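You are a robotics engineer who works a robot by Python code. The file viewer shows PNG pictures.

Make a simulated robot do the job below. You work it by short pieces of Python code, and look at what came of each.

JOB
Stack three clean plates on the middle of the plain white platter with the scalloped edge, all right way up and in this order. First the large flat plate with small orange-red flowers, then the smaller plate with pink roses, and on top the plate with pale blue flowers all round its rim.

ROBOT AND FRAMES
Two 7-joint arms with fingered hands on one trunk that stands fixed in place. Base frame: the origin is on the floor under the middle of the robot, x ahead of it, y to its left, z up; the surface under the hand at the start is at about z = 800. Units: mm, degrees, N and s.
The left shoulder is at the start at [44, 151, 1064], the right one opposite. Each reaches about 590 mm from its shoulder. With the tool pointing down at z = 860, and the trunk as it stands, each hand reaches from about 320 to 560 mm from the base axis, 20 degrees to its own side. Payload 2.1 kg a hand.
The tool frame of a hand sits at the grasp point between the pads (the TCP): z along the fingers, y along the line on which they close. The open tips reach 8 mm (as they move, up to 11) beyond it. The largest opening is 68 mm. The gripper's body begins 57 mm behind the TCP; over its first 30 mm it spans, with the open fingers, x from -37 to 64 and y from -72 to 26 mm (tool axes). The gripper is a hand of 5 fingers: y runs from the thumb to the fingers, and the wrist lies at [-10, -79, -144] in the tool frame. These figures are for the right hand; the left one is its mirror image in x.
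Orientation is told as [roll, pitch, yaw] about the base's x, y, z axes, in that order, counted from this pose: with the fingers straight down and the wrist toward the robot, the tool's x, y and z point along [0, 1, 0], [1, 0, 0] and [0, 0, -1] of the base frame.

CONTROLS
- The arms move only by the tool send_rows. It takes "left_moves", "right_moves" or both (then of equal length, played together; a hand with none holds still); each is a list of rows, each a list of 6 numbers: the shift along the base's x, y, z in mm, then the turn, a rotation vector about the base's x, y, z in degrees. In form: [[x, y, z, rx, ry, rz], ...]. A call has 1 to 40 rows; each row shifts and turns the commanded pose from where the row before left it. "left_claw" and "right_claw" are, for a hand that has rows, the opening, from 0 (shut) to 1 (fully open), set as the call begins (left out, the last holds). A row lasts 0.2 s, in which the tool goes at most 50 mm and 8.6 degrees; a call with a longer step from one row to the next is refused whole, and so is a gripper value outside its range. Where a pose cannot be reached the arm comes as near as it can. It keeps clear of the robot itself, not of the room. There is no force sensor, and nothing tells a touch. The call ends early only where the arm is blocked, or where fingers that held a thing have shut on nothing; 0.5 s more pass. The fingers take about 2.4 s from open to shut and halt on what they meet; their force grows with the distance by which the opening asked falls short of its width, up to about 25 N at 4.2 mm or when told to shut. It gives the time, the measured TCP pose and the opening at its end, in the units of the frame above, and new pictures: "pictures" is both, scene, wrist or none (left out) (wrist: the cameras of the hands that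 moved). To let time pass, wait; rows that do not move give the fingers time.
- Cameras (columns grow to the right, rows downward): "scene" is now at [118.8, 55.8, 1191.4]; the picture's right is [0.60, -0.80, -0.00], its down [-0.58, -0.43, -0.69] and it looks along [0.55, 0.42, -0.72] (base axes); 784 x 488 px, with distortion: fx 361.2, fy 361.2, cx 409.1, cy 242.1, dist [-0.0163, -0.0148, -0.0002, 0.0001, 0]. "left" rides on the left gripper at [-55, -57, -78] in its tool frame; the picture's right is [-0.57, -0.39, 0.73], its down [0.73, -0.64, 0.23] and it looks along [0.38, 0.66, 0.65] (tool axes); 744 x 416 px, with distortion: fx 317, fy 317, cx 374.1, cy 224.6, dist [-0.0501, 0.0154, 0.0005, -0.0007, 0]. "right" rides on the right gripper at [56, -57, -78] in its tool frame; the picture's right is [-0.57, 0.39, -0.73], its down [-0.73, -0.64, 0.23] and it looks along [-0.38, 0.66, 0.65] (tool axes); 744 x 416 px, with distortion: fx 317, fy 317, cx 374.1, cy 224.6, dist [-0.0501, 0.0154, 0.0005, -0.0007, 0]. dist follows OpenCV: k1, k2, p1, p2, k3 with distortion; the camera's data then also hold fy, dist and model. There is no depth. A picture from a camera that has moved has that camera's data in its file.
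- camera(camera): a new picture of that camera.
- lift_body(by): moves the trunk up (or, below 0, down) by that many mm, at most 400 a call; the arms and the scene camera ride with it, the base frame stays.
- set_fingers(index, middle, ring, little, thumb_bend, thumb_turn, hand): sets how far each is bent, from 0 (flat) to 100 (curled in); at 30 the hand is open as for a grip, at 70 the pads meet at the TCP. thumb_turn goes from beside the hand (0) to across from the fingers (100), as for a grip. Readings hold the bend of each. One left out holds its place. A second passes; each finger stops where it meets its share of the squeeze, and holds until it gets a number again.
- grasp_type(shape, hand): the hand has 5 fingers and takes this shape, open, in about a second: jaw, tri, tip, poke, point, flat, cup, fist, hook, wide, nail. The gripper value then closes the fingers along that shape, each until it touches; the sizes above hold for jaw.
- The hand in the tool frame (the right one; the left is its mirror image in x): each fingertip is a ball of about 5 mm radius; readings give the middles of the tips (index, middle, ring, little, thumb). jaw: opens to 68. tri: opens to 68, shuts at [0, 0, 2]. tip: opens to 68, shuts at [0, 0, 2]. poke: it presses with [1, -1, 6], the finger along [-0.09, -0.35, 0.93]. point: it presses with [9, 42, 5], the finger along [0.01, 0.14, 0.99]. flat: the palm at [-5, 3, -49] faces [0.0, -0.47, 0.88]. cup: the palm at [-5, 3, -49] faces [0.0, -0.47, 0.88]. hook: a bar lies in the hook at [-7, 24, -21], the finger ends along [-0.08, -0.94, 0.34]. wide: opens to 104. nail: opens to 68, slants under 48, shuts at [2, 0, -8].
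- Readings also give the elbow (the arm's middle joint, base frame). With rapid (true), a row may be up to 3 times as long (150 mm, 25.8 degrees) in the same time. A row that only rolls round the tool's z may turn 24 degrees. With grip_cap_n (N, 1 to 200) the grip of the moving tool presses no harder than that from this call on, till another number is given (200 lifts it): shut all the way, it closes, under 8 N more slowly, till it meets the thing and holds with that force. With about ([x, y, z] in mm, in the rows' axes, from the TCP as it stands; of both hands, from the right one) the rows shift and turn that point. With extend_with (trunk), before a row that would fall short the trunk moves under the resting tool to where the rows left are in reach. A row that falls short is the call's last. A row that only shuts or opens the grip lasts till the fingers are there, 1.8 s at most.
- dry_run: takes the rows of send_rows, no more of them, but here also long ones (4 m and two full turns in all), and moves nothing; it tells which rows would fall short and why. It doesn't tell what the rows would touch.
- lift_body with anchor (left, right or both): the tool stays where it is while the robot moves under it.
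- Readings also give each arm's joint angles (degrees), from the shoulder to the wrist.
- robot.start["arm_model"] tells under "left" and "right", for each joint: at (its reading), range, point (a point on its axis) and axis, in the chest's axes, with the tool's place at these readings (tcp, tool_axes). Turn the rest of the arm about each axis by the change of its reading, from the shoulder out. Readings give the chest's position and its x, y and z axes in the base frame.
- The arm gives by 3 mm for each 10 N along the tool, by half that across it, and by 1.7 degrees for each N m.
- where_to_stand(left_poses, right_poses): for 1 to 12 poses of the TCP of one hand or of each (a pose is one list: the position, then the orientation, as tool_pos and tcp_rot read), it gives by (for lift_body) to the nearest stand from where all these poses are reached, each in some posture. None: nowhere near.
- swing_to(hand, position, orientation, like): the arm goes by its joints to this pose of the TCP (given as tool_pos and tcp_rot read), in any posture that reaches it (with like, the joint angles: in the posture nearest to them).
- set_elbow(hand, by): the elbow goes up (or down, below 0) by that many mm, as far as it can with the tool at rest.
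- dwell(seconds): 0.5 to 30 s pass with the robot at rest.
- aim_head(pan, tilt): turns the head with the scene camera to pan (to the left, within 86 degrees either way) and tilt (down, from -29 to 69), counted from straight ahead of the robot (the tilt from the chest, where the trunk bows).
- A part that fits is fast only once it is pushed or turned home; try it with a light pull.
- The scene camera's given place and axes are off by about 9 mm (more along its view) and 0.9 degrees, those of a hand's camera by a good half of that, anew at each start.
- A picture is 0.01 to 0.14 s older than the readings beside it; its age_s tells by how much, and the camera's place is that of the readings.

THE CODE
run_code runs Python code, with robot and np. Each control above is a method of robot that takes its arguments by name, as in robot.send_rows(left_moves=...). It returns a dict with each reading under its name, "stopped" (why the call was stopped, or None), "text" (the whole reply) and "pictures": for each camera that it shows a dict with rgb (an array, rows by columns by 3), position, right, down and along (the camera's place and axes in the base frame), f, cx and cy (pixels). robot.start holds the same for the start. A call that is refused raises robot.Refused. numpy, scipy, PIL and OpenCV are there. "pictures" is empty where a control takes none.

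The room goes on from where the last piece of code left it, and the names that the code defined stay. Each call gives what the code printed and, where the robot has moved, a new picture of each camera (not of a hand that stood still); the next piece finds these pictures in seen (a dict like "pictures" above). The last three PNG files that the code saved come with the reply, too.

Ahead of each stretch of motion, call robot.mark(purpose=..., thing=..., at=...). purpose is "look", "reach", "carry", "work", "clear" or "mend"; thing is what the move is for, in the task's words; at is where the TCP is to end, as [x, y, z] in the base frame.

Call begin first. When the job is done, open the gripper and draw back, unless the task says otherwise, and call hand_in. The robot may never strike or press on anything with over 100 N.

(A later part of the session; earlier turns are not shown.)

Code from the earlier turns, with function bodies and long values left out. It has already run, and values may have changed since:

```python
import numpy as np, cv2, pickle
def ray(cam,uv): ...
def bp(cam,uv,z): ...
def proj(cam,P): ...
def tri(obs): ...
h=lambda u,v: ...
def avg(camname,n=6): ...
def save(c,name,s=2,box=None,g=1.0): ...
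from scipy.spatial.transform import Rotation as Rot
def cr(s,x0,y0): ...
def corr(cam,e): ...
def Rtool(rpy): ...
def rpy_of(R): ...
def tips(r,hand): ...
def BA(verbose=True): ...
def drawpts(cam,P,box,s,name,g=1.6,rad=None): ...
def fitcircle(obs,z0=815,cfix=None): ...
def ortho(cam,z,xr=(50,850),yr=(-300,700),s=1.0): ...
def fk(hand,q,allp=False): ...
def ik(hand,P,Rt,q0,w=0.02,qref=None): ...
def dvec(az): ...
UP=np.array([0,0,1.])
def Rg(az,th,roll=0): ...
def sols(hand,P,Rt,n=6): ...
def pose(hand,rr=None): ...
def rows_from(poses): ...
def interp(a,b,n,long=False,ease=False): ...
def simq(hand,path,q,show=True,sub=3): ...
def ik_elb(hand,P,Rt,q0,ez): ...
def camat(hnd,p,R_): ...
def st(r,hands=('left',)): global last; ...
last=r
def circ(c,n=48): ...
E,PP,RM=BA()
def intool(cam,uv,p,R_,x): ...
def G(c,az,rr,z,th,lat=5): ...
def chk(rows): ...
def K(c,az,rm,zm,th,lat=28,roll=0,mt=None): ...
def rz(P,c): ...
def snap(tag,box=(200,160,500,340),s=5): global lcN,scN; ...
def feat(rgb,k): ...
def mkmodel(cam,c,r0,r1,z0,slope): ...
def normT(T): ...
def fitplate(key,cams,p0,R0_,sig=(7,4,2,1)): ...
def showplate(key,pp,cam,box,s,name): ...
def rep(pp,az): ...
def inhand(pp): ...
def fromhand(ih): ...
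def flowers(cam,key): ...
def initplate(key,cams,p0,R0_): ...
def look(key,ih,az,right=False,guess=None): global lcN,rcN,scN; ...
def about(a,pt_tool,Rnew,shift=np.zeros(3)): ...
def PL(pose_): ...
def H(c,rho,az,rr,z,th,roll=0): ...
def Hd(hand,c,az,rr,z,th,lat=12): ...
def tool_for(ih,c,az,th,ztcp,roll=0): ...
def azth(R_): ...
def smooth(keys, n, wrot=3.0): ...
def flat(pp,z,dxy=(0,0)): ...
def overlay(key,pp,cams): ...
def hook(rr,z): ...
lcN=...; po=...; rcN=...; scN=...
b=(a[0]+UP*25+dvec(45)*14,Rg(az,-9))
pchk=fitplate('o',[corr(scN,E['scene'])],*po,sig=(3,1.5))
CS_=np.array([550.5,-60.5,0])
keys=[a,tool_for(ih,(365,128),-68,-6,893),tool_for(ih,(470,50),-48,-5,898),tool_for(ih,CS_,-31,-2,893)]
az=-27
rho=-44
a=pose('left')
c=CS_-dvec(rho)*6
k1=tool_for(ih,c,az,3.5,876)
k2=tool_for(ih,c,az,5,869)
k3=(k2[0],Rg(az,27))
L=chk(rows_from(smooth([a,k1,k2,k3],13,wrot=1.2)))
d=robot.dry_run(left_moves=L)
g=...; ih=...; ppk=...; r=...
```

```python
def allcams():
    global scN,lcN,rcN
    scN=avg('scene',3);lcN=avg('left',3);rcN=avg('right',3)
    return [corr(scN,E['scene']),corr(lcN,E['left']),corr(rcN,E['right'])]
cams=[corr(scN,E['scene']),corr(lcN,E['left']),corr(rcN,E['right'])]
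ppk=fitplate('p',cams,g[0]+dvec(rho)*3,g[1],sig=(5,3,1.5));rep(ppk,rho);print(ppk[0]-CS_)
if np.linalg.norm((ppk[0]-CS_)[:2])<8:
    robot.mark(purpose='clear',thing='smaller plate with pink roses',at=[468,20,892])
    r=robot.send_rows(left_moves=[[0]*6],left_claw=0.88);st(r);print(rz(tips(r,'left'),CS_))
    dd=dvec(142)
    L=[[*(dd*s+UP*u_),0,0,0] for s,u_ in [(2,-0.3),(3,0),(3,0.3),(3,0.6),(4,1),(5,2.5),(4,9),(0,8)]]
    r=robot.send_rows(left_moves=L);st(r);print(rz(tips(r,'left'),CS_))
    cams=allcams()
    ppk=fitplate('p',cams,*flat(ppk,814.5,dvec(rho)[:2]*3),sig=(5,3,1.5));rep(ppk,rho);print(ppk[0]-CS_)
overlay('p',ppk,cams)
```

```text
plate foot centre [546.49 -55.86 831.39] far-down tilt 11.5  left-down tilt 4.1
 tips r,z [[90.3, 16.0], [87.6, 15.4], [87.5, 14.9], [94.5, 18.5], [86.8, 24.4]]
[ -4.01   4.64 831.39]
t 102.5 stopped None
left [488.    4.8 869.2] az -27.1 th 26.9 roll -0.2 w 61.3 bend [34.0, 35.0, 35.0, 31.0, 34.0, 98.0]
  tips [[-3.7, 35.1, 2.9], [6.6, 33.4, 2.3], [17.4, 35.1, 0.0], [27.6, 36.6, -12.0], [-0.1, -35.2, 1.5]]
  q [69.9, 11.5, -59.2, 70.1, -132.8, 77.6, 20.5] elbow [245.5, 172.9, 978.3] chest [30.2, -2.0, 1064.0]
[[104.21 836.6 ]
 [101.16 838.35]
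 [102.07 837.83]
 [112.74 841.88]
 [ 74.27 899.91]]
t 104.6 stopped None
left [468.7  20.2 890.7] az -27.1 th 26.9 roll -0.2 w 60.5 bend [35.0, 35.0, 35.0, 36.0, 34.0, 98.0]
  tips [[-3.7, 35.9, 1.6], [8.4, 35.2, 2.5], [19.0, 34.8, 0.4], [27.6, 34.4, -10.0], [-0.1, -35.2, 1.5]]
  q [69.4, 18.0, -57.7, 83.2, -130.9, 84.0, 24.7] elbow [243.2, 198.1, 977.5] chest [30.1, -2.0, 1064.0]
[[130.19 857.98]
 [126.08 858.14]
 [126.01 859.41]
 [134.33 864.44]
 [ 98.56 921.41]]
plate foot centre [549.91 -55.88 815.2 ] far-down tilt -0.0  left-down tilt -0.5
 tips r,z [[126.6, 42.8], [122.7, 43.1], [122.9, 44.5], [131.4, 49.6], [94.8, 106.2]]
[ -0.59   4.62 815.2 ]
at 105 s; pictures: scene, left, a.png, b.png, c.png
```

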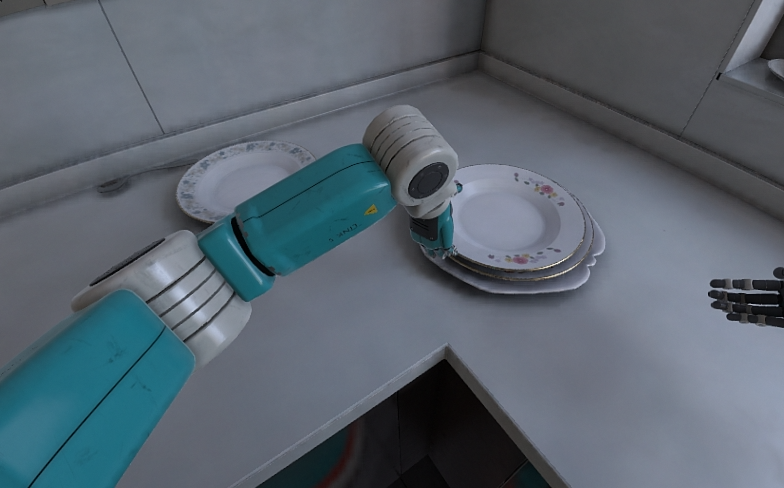

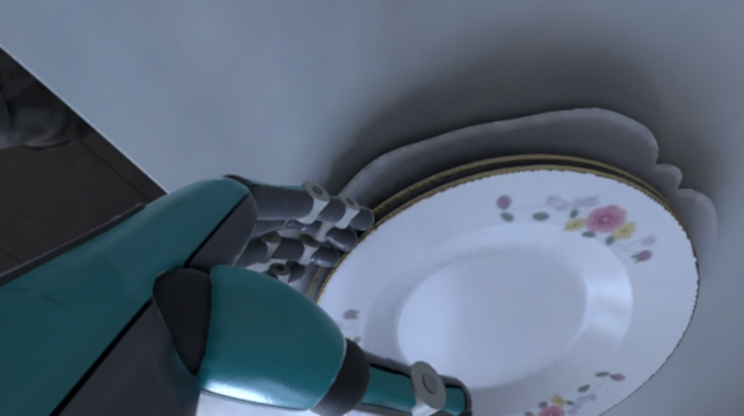

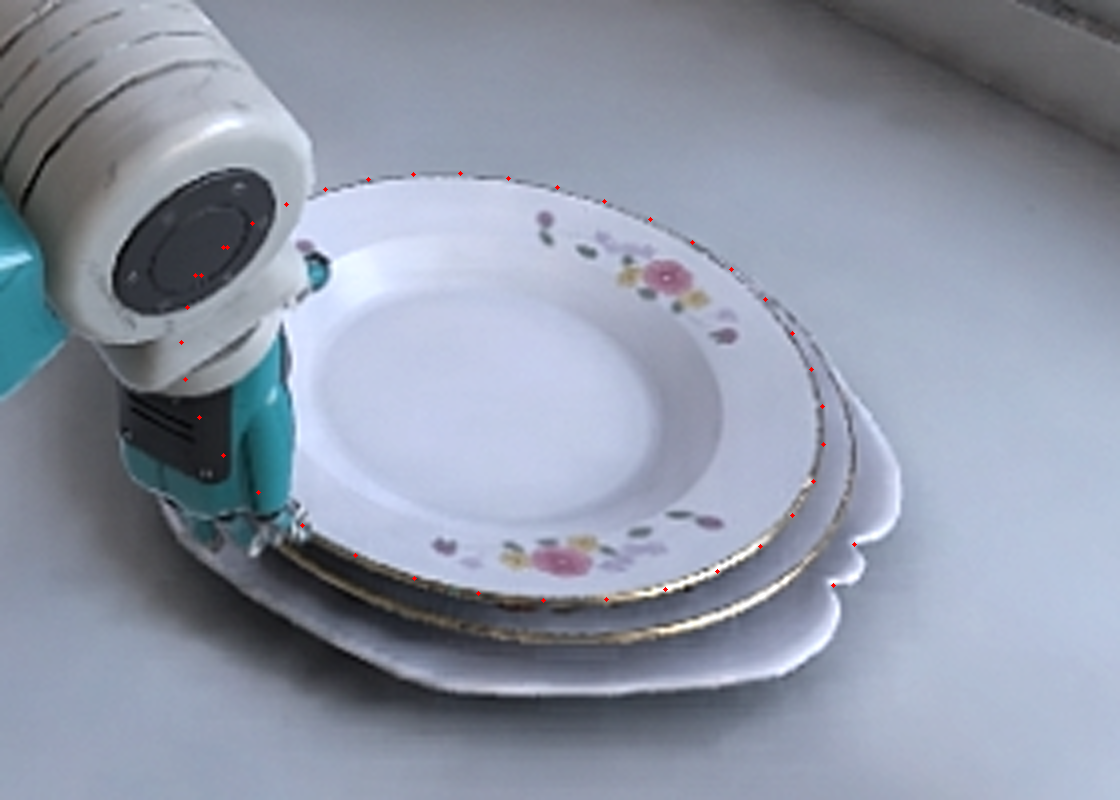

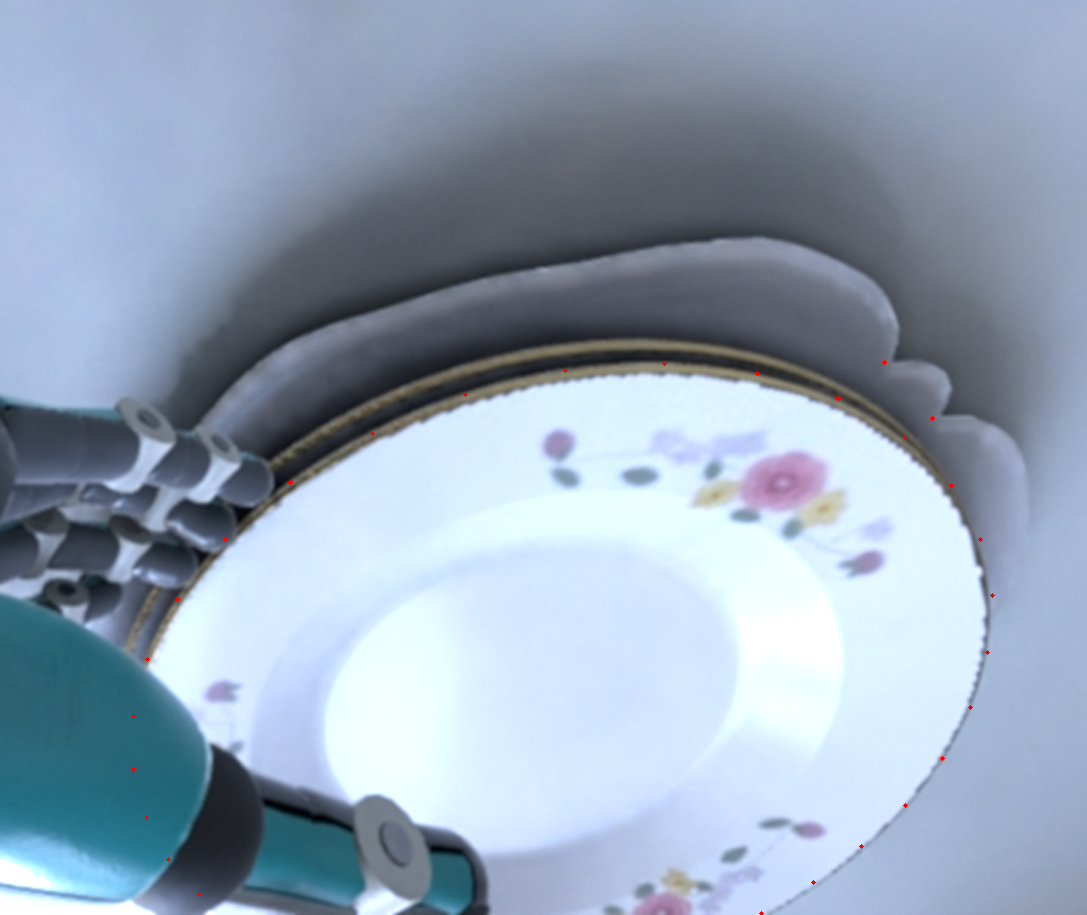

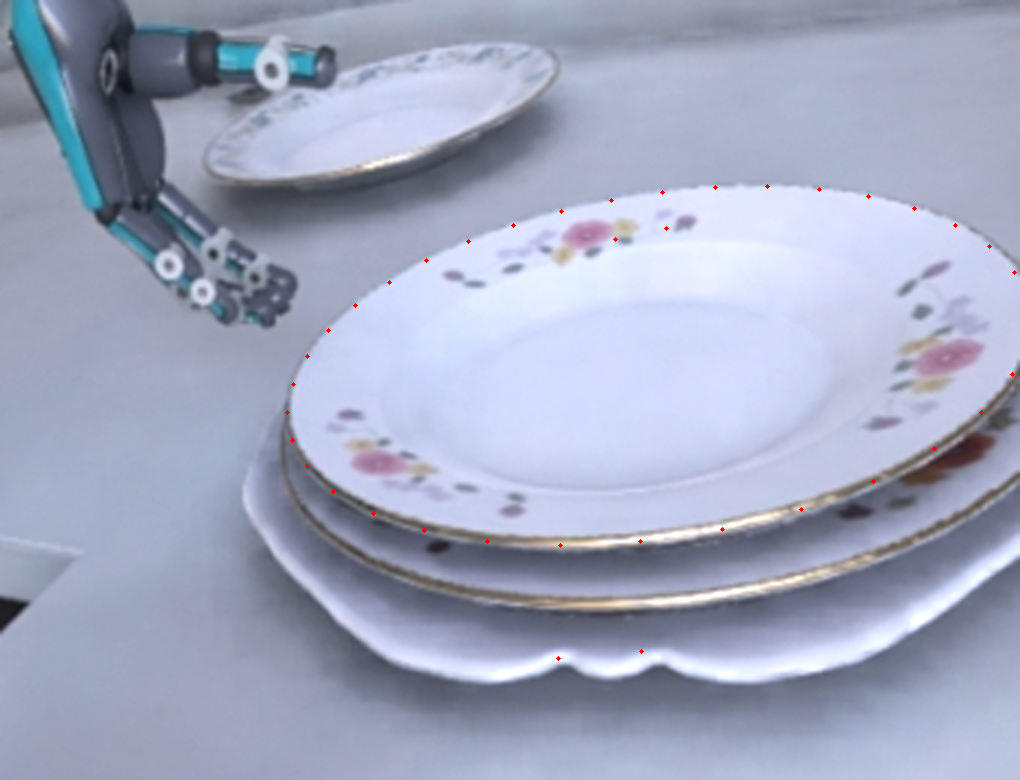

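```python
CB=np.array([*RM['b'][:2],0]);CP2=np.array([*ppk[0][:2],0])
for az_ in (10,18,26,34):
    for th in (26,23):
        t_=Hd('left',CB,az_,84,822,th,31)
        k=[pose('left'),Hd('left',CB,az_,135,880,th,20),Hd('left',CB,az_,122,831,th,31),t_,(t_[0]+UP*25,Rg(az_,-7)),Hd('left',CB+[-10,-30,0],az_-8,85,900,-6,28),Hd('left',[560,150],-15,85,905,-5,28),Hd('left',CP2,-31,85,902,-2,28),Hd('left',CP2,-27,88,880,8,28),Hd('left',CP2,-27,88,880,27,28)]
        print(az_,th,robot.dry_run(left_moves=rows_from(k))['text'].split('\n')[0][:150])
    if az_==18: simq('left',k,last['left_joint angles'])
```

```text
10 26 every row is in reach
10 23 every row is in reach
18 26 every row is in reach
18 23 every row is in reach
1 [  53.   59.  -42.   87. -129.   73.   37.] 0.0 elb [149. 329. 992.] wr [ 348.  292. 1009.]
2 [  50.   54.  -44.   74. -131.   63.   32.] 0.0 elb [155. 318. 975.] wr [357. 307. 960.]
3 [  60.   42.  -45.   48. -130.   57.   18.] 0.0 elb [194. 285. 978.] wr [393. 318. 951.]
4 [  33.   41.  -18.   71. -163.   35.   32.] 1.9 elb [143. 288. 924.] wr [345. 305. 909.]
5 [  32.   50.  -18.   87. -150.   45.   27.] 0.0 elb [128. 314. 945.] wr [330. 302. 964.]
6 [  38.   45.  -29.   96. -139.   47.   14.] 0.0 elb [149. 297. 938.] wr [338. 228. 971.]
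7 [  51.   18.  -44.   88. -149.   56.   15.] 0.0 elb [207. 202. 927.] wr [361.  79. 976.]
8 [  53.   15.  -46.   86. -151.   66.   19.] 0.0 elb [213. 188. 930.] wr [363.  60. 978.]
9 [  65.    7.  -46.   70. -142.   84.   14.] 0.0 elb [240. 160. 966.] wr [ 398.   42. 1016.]
26 26 left hand would fall short: row 4, 5 (row 4: joint 5 at its end (1 is at the shoulder); short by 4.0 mm and 4.0 degrees; another posture of the arm re
26 23 left hand would fall short: row 4, 5 (row 4: joint 5 at its end (1 is at the shoulder); short by 5.0 mm and 6.0 degrees; another posture of the arm re
34 26 every row is in reach
34 23 every row is in reach
at 105 s; pictures: scene
```

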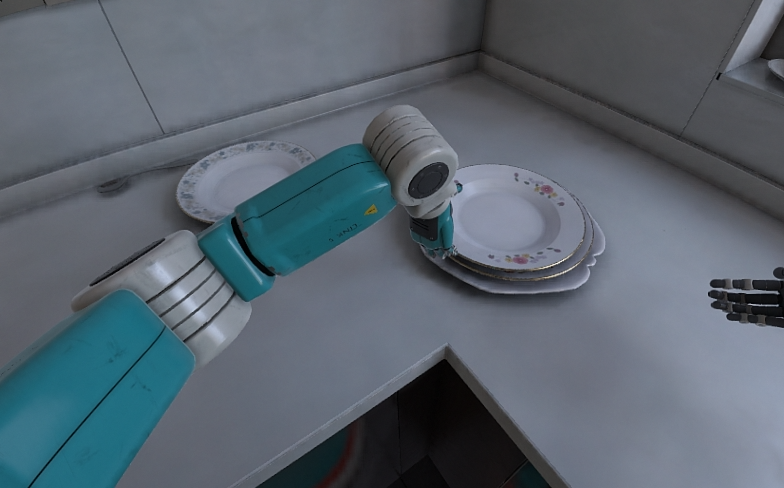

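```python
az=10
tgt=Hd('left',CB,az,85.5,822,26,32)
robot.mark(purpose='reach',thing='plate with pale blue flowers',at=[float(v) for v in tgt[0]])
a=pose('left')
L=chk(rows_from(smooth([a,(np.array([452,170,890.]),Rg(-10,26)),Hd('left',CB,az,135,868,26,28)],14)))
d=robot.dry_run(left_moves=L);print(d['text'])
r=robot.send_rows(left_moves=L,left_claw=0.22);st(r)
cams=allcams()
pb=fitplate('b',cams[:2],np.array([*RM['b'][:2],800]),np.eye(3),sig=(3,1.5));rep(pb,az)
showplate('b',pb,cams[1],(250,50,744,416),3,'a.png');showplate('b',pb,cams[0],(100,100,360,280),5,'b.png');
```

```text
every row is in reach
left fingertips at the last pose, as now bent (base frame): [[424.0, 361.0, 835.0], [426.0, 349.0, 835.0], [427.0, 338.0, 835.0], [420.0, 327.0, 841.0], [455.0, 362.0, 898.0]]
t 108.4 stopped None
left [439.5 359.5 867.5] az 9.7 th 25.9 roll 0.2 w 15.0 bend [62.0, 61.0, 61.0, 61.0, 61.0, 100.0]
  tips [[-3.4, 11.4, 1.5], [7.4, 12.1, 3.3], [17.8, 13.7, -0.3], [27.7, 14.1, -7.5], [0.2, -14.0, 1.9]]
  q [51.8, 62.3, -40.5, 79.0, -118.4, 68.5, 18.4] elbow [141.6, 336.1, 996.7] chest [29.1, 0.0, 1063.5]
plate foot centre [576.47 355.15 800.57] far-down tilt -0.0  left-down tilt -0.4
 tips r,z [[141.4, 55.8], [138.1, 54.5], [140.8, 54.8], [147.1, 57.7], [129.5, 78.5]]
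at 108 s; pictures: scene, left, a.png, b.png
```

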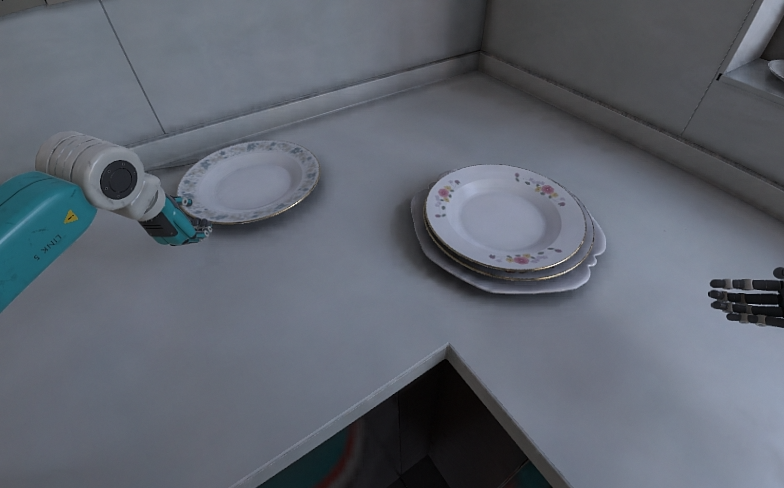

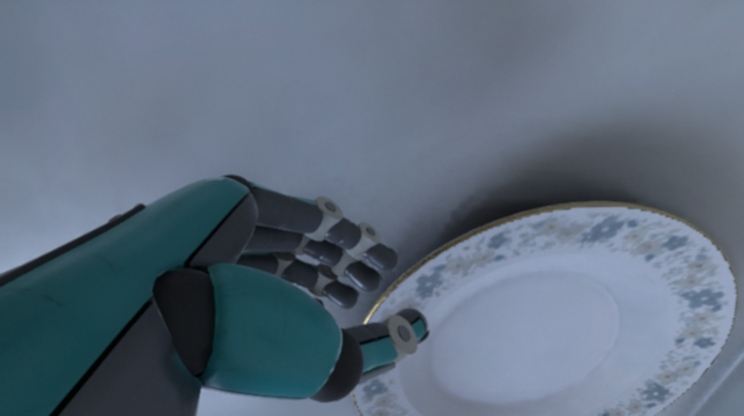

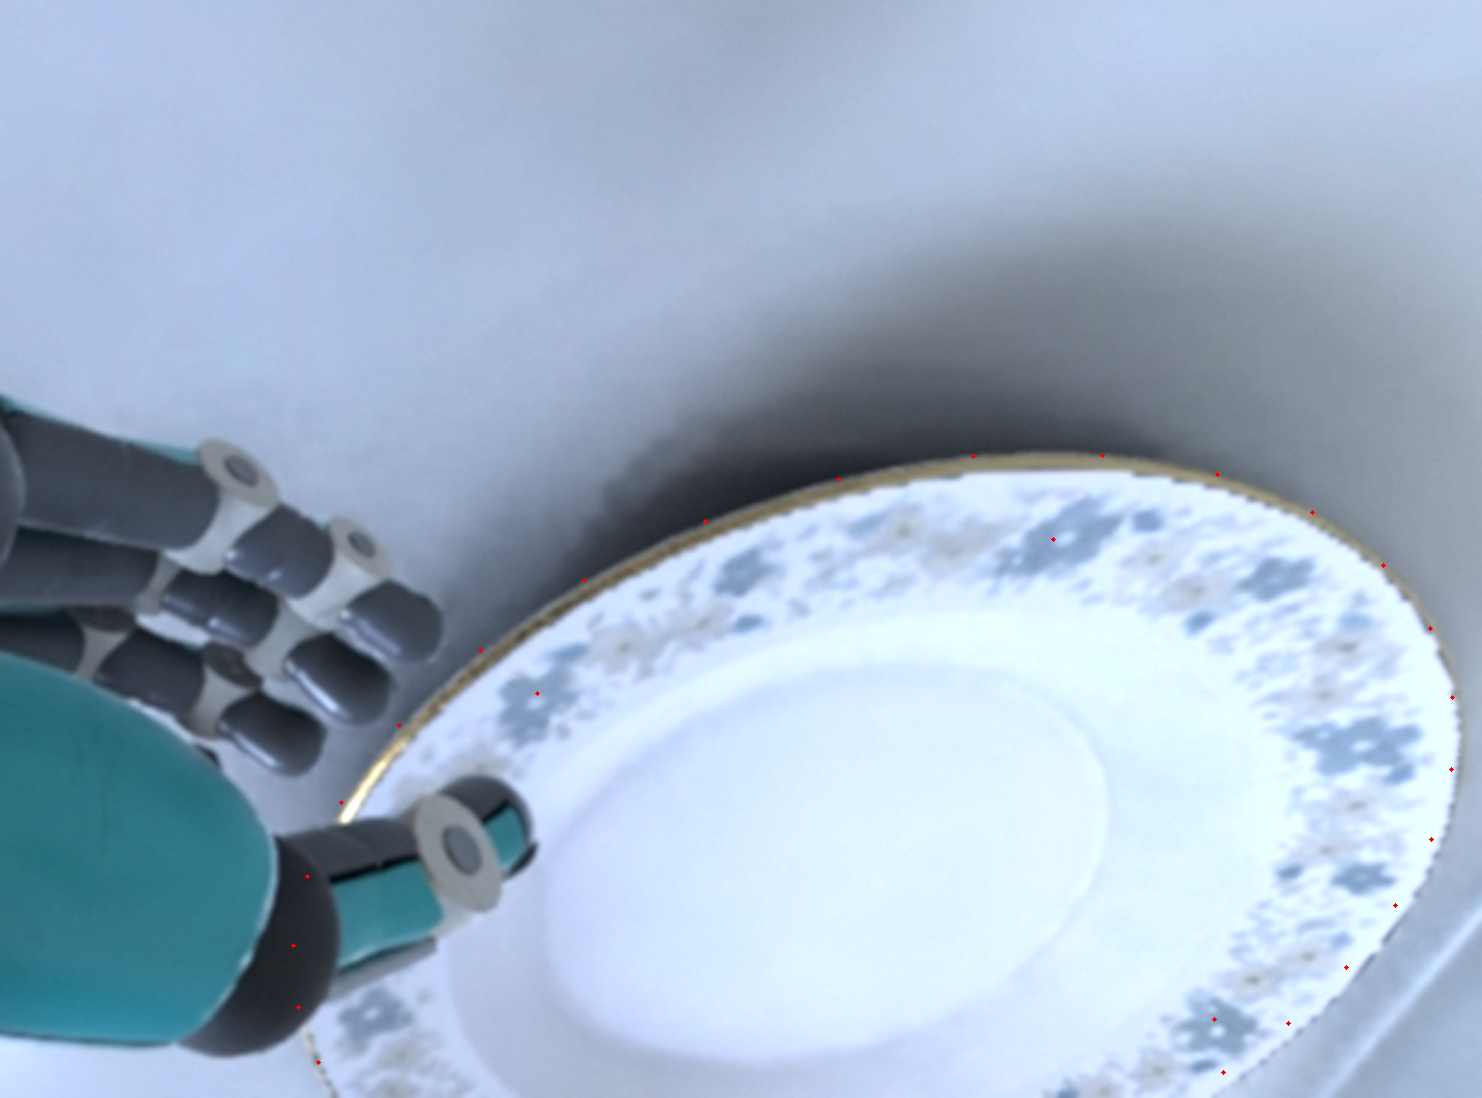

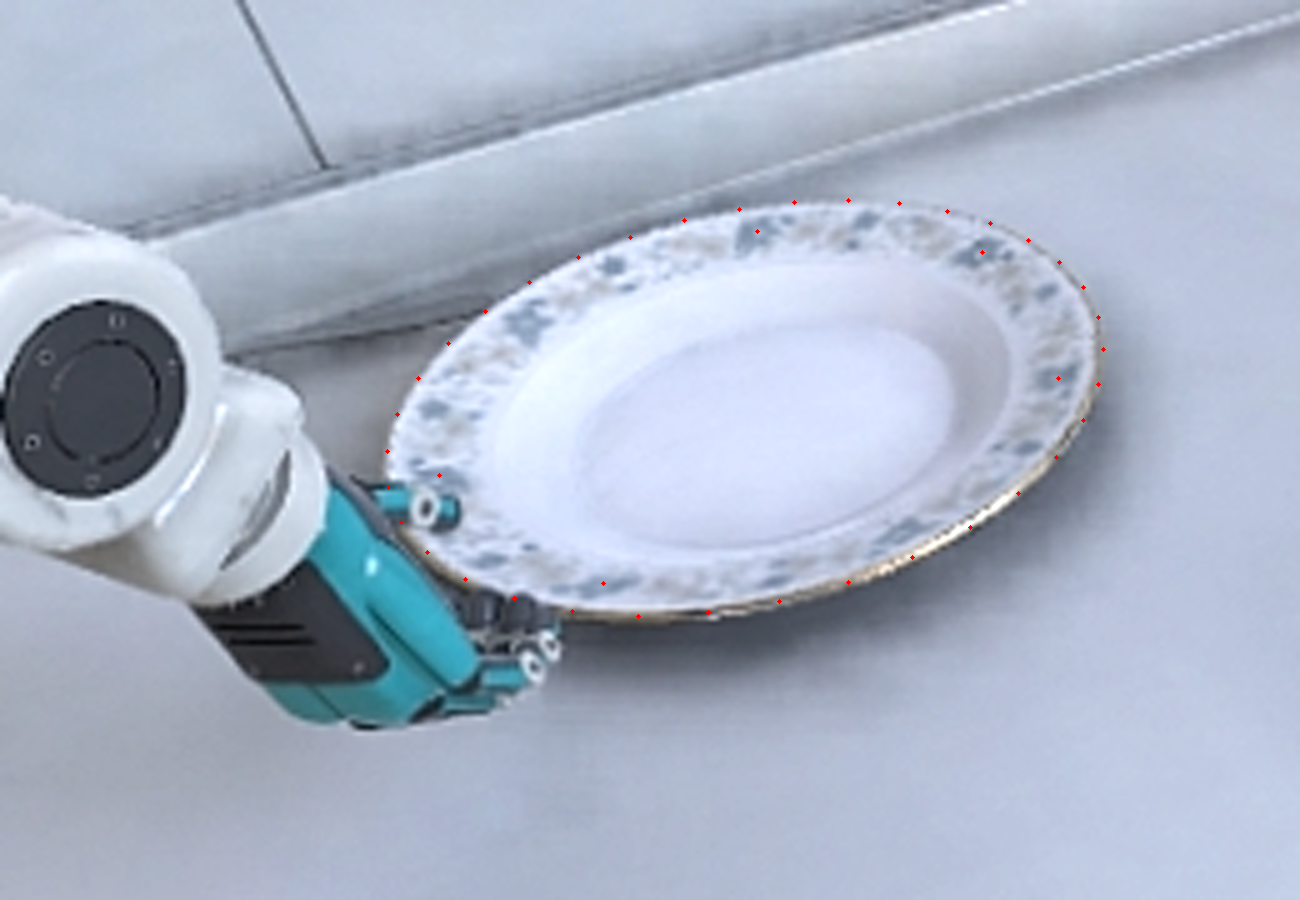

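```python
CB=np.array([*pb[0][:2],0])
tgt=Hd('left',CB,az,85.5,823.8,25.5,33)
a=pose('left')
L=chk(rows_from(smooth([a,Hd('left',CB,az,127,836,26,33),Hd('left',CB,az,112,828.5,26,33),tgt],10)))
print(robot.dry_run(left_moves=L)['text'])
r=robot.send_rows(left_moves=L);st(r);print(rz(tips(r,'left'),CB))
e=tgt[0]-pose('left')[0];print('err',e)
cams=allcams();pb2=fitplate('b',cams[:2],*pb,sig=(3,1.5));rep(pb2,az)
if r['stopped'] is None and np.linalg.norm(e)<5 and np.linalg.norm(pb2[0]-pb[0])<6:
    r=robot.send_rows(left_moves=[[*(e+dvec(az)*0.8),0,0,0],[0,0,-1.5,0,0,0],[0]*6],left_claw=0,grip_cap_n=16);st(r)
    cams=allcams();pb=fitplate('b',cams[:2],*pb2,sig=(3,1.5));rep(pb,az)
showplate('b',pb,cams[1],(200,50,744,416),2.2,'a.png');showplate('b',pb,cams[0],(100,100,360,280),4,'b.png');
```

```text
every row is in reach
left fingertips at the last pose, as now bent (base frame): [[481.0, 376.0, 812.0], [484.0, 365.0, 811.0], [483.0, 354.0, 812.0], [477.0, 343.0, 814.0], [492.0, 374.0, 834.0]]
t 111.3 stopped None
left [485.4 372.5 823.9] az 10.4 th 25.9 roll -0.2 w 14.9 bend [62.0, 62.0, 61.0, 61.0, 61.0, 100.0]
  tips [[-3.4, 11.4, 1.5], [7.4, 12.1, 3.3], [17.8, 13.7, -0.3], [27.7, 14.1, -7.5], [0.2, -14.0, 1.9]]
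  q [62.8, 43.9, -43.8, 42.7, -121.6, 59.0, 0.4] elbow [195.7, 288.8, 983.9] chest [29.4, -0.3, 1063.5]
[[ 97.35 813.  ]
 [ 92.55 811.55]
 [ 94.07 811.64]
 [ 99.59 814.39]
 [ 85.35 835.66]]
err [ 1.13  0.3  -0.1 ]
plate foot centre [574.45 354.69 801.27] far-down tilt 0.1  left-down tilt -0.1
 tips r,z [[95.5, 11.6], [90.6, 10.1], [92.1, 10.2], [97.5, 13.0], [83.5, 34.2]]
t 113.0 stopped None
left [486.7 372.4 821.2] az 10.4 th 25.7 roll -0.4 w 0.3 bend [70.0, 68.0, 68.0, 67.0, 70.0, 100.0]
  tips [[-3.4, 3.6, 1.6], [7.1, 5.0, 2.3], [18.1, 6.9, -0.1], [27.9, 8.8, -8.3], [-0.1, -4.1, 0.8]]
  q [62.8, 43.7, -43.9, 42.0, -121.7, 58.6, 0.0] elbow [197.2, 285.2, 980.1] chest [29.1, -0.4, 1062.1]
plate foot centre [576.34 354.93 800.82] far-down tilt 0.2  left-down tilt -0.1
 tips r,z [[92.8, 16.1], [89.2, 14.5], [89.5, 13.7], [96.6, 15.5], [89.1, 23.4]]
at 113 s; pictures: scene, left, a.png, b.png
```

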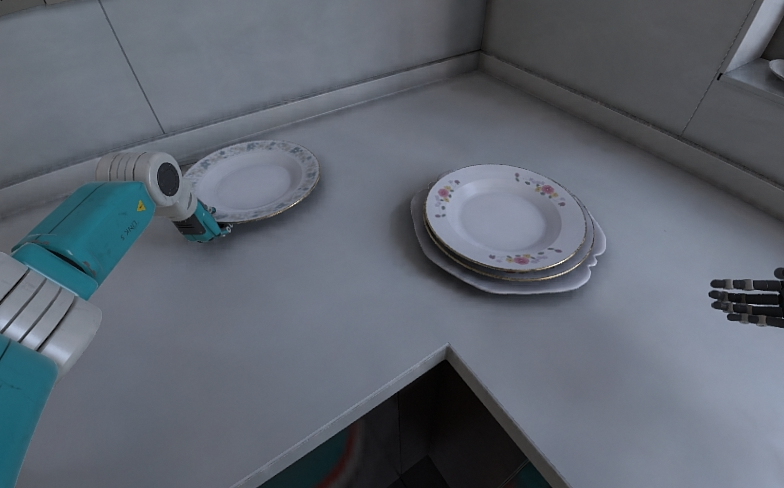

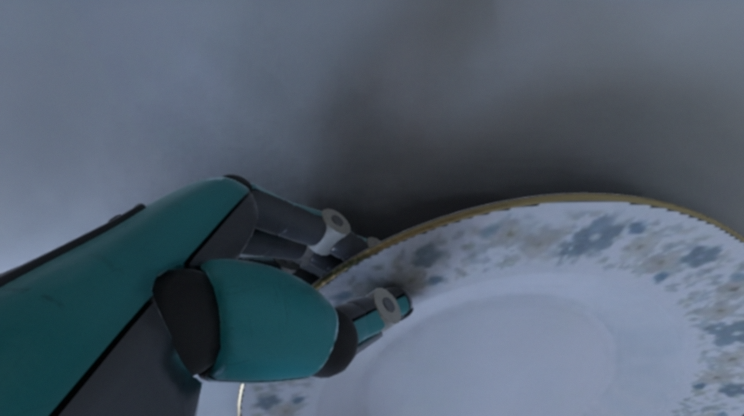

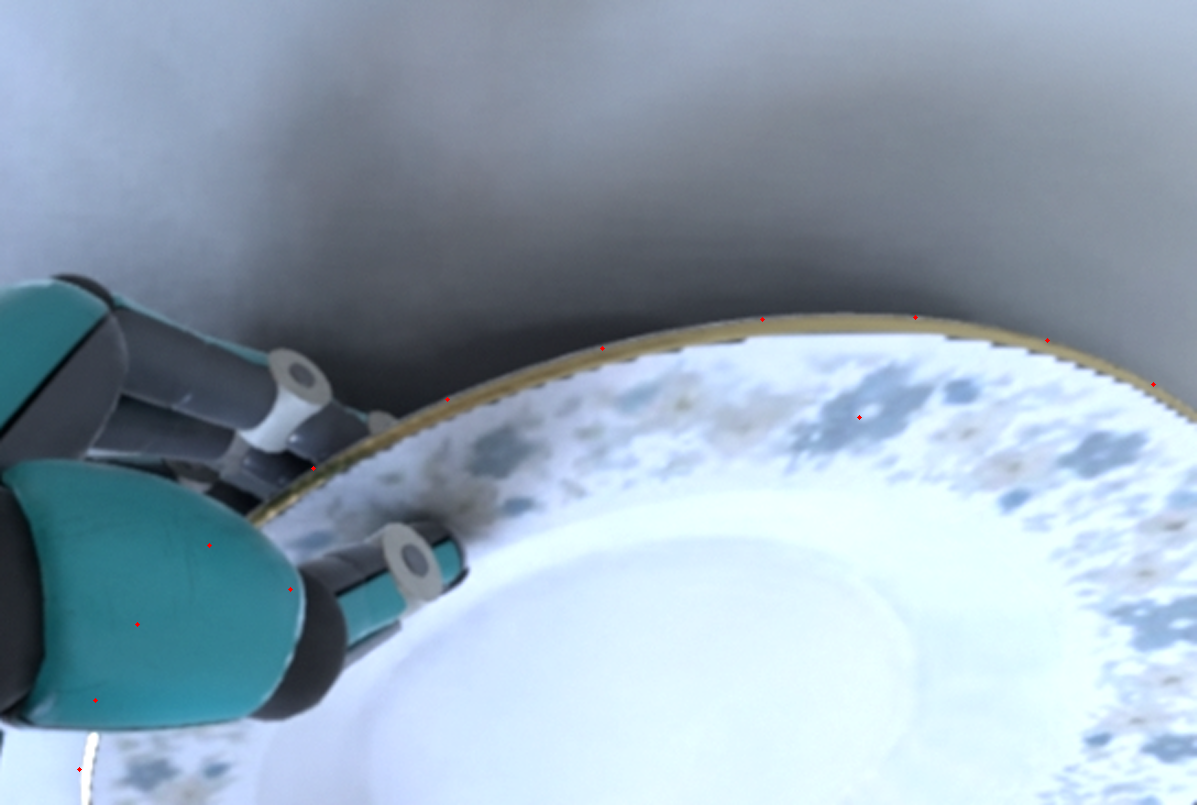

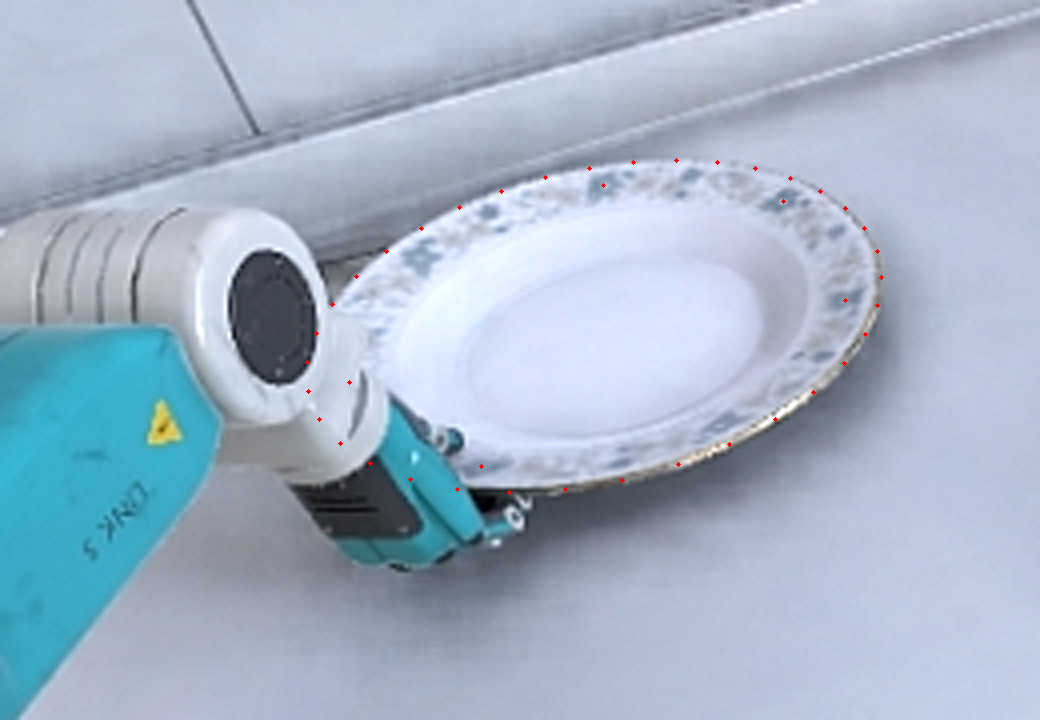

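```python
robot.mark(purpose='carry',thing='plate with pale blue flowers',at=[490,6,880])
a=pose('left');b=(a[0]+UP*25,Rg(az,-7.5))
L=chk(rows_from([a]+interp(a,b,8,ease=True)));d=robot.dry_run(left_moves=L);print(d['text'])
r=robot.send_rows(left_moves=L);st(r)
cams=allcams()
Rz=lambda d_:Rot.from_euler('z',d_,degrees=True).as_matrix()
pb1=fitplate('b',cams[:1],pb[0]+UP*25+dvec(az)*2+dvec(az+90)*4,Rz(2.5)@pb[1],sig=(6,3,1.5))
rep(pb1,az)
pb1=fitplate('b',cams[:2],*pb1,sig=(3,1.5));rep(pb1,az);ih=inhand(pb1);print(ih[0],np.degrees(np.arcsin(ih[1][:,2][[0,2]])))
showplate('b',pb1,cams[1],(200,50,744,416),2.2,'a.png');showplate('b',pb1,cams[0],(100,100,360,280),4,'b.png');
```

```text
every row is in reach
left fingertips at the last pose, as now bent (base frame): [[489.0, 377.0, 843.0], [492.0, 367.0, 842.0], [491.0, 355.0, 840.0], [485.0, 344.0, 837.0], [488.0, 373.0, 851.0]]
t 115.2 stopped None
left [485.6 372.4 846.8] az 10.0 th -7.0 roll -0.0 w 1.0 bend [70.0, 67.0, 69.0, 71.0, 70.0, 100.0]
  tips [[-3.4, 3.6, 1.6], [8.0, 7.0, 3.4], [18.0, 6.1, -0.6], [28.4, 4.4, -7.4], [-0.1, -5.4, 2.3]]
  q [36.6, 53.3, -33.0, 68.8, -143.8, 23.9, 27.1] elbow [133.2, 317.8, 950.0] chest [29.0, -0.1, 1063.6]
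plate foot centre [577.32 359.59 825.  ] far-down tilt 1.3  left-down tilt 1.2
 tips r,z [[92.1, 17.1], [86.6, 13.7], [88.9, 13.8], [95.3, 14.3], [91.5, 26.0]]
plate foot centre [575.34 357.82 826.89] far-down tilt 1.5  left-down tilt 1.1
 tips r,z [[90.5, 14.9], [84.8, 11.6], [86.8, 11.7], [93.0, 12.2], [89.9, 23.9]]
[29.95 30.22 82.78] [-1.07  8.51]
at 115 s; pictures: scene, left, a.png, b.png
```

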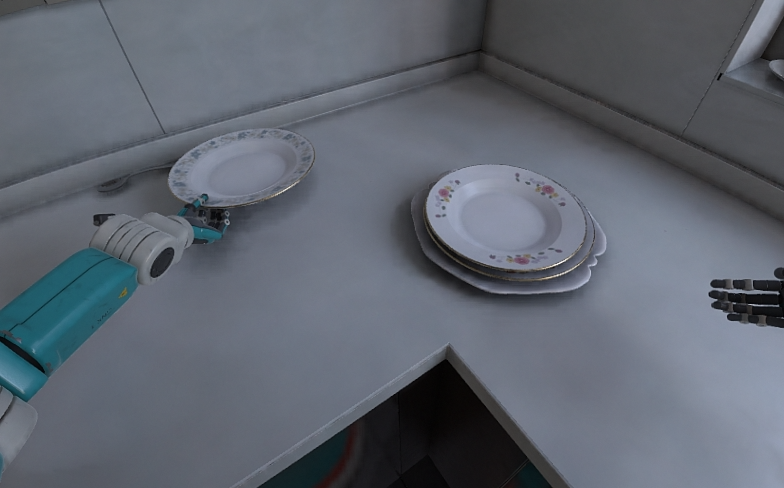

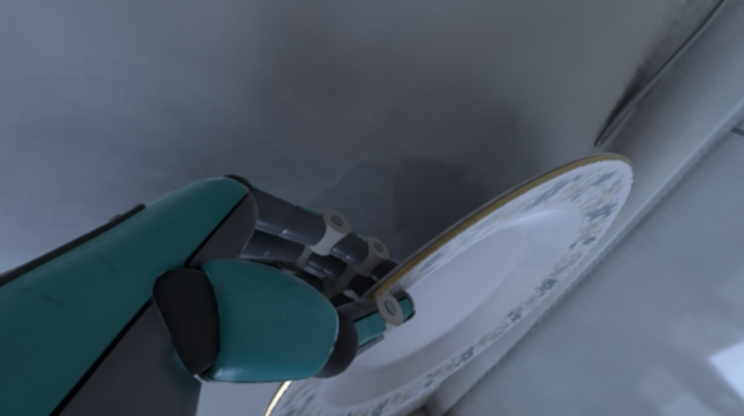

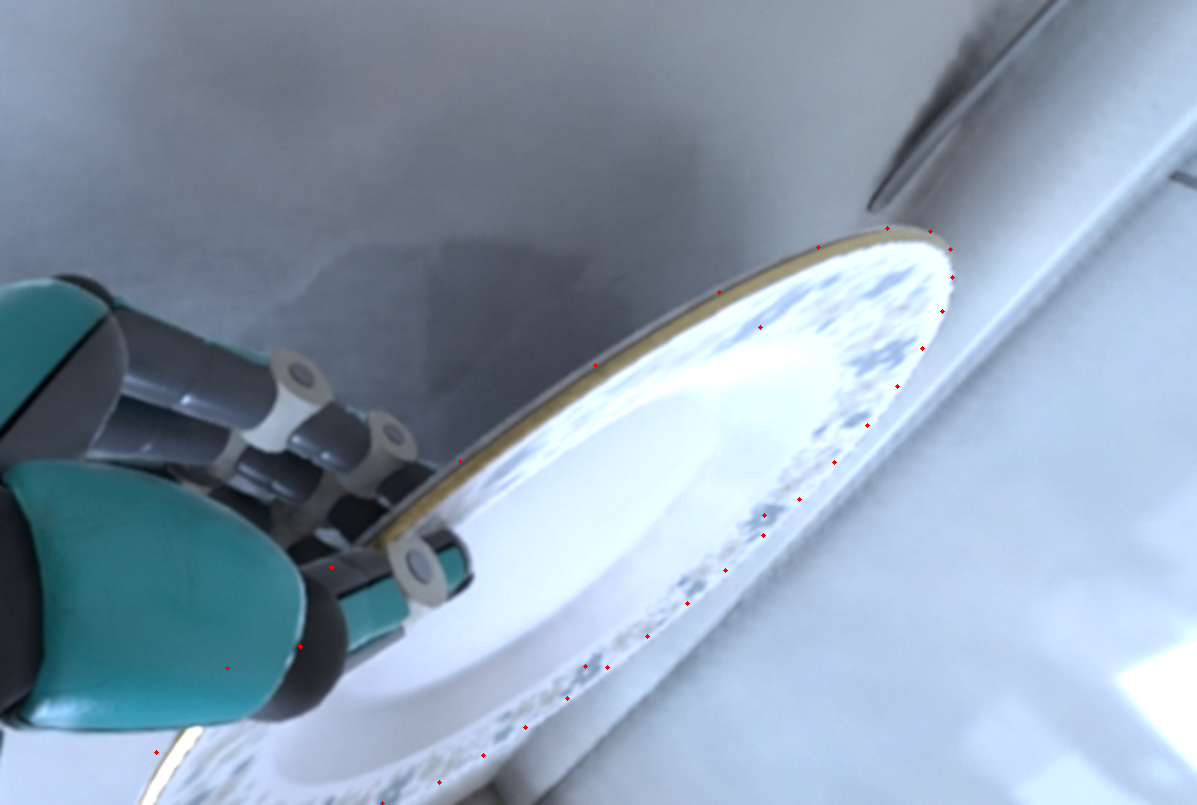

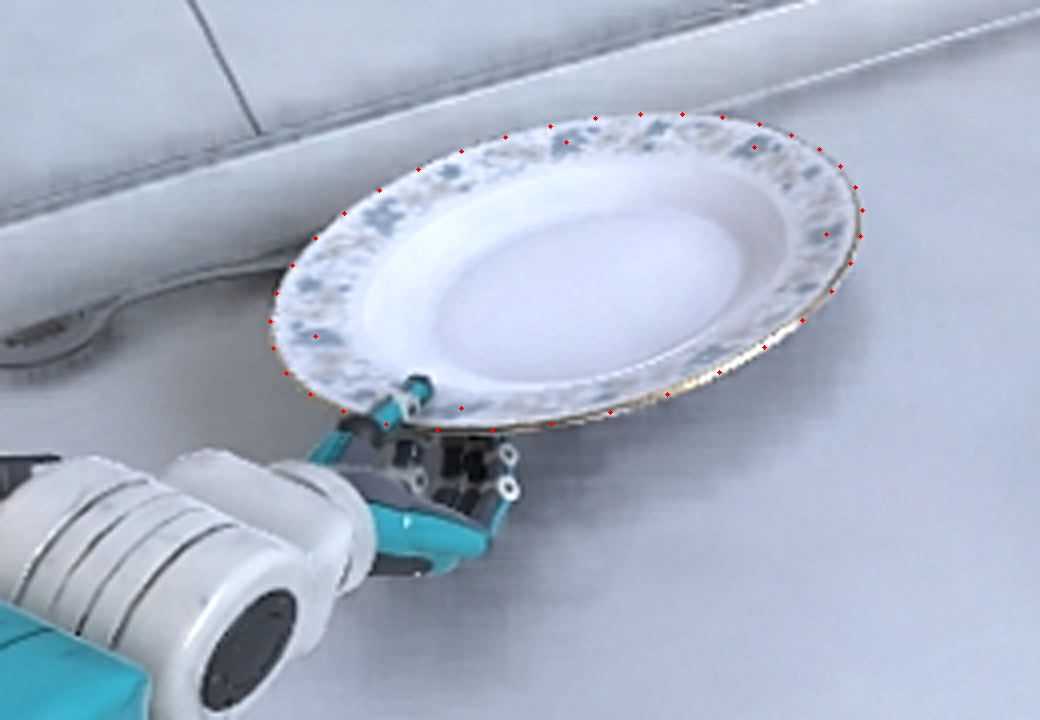

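```python
ppk=fitplate('p',[cams[0],cams[2]],*ppk,sig=(3,1.5));print('pink',ppk[0])
a=pose('left')
keys=[a,tool_for(ih,(570,322),5,-6.5,898),tool_for(ih,(562,140),-14,-6,907),tool_for(ih,CP2,-31,-3,904)]
L=chk(rows_from(smooth(keys,23)));print(np.linalg.norm(np.array(L)[:,:3],axis=1).round(0))
d=robot.dry_run(left_moves=L);print(d['text'])
if 'every row is in reach' in d['text']:
    r=robot.send_rows(left_moves=L);st(r);az=-31
    cams=allcams()
    pb=fitplate('b',cams,*fromhand(ih),sig=(4,2,1.5));rep(pb,az);ih=inhand(pb);print(ih[0],np.degrees(np.arcsin(ih[1][:,2][[0,2]])))
    overlay('b',pb,cams)
```

```text
pink [549.72 -55.1  814.41]
[ 4.  9. 15. 18. 15. 15. 18. 21. 22. 23. 23. 22. 21. 21. 21. 21. 21. 21. 21. 17. 12.  8.  3.]
every row is in reach
left fingertips at the last pose, as now bent (base frame): [[499.0, 16.0, 900.0], [493.0, 5.0, 897.0], [486.0, -2.0, 898.0], [473.0, -6.0, 899.0], [496.0, 13.0, 909.0]]
t 120.7 stopped None
left [494.6  12.9 903.6] az -31.2 th -3.7 roll 0.2 w 1.0 bend [70.0, 67.0, 68.0, 72.0, 69.0, 100.0]
  tips [[-6.4, 4.2, 2.3], [6.5, 6.9, 2.5], [18.5, 6.0, 1.4], [27.1, 1.9, -9.4], [-1.7, -4.3, 1.6]]
  q [54.4, 22.9, -50.7, 90.4, -147.4, 51.7, 20.8] elbow [209.5, 219.7, 935.3] chest [29.9, -0.7, 1063.9]
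plate foot centre [554.34 -53.14 877.15] far-down tilt 5.1  left-down tilt -0.5
 tips r,z [[90.3, 14.7], [86.0, 12.2], [85.3, 13.1], [96.3, 15.6], [90.6, 23.1]]
[25.45 31.98 83.43] [0.62 8.78]
at 121 s; pictures: scene, left, a.png, b.png, c.png
```

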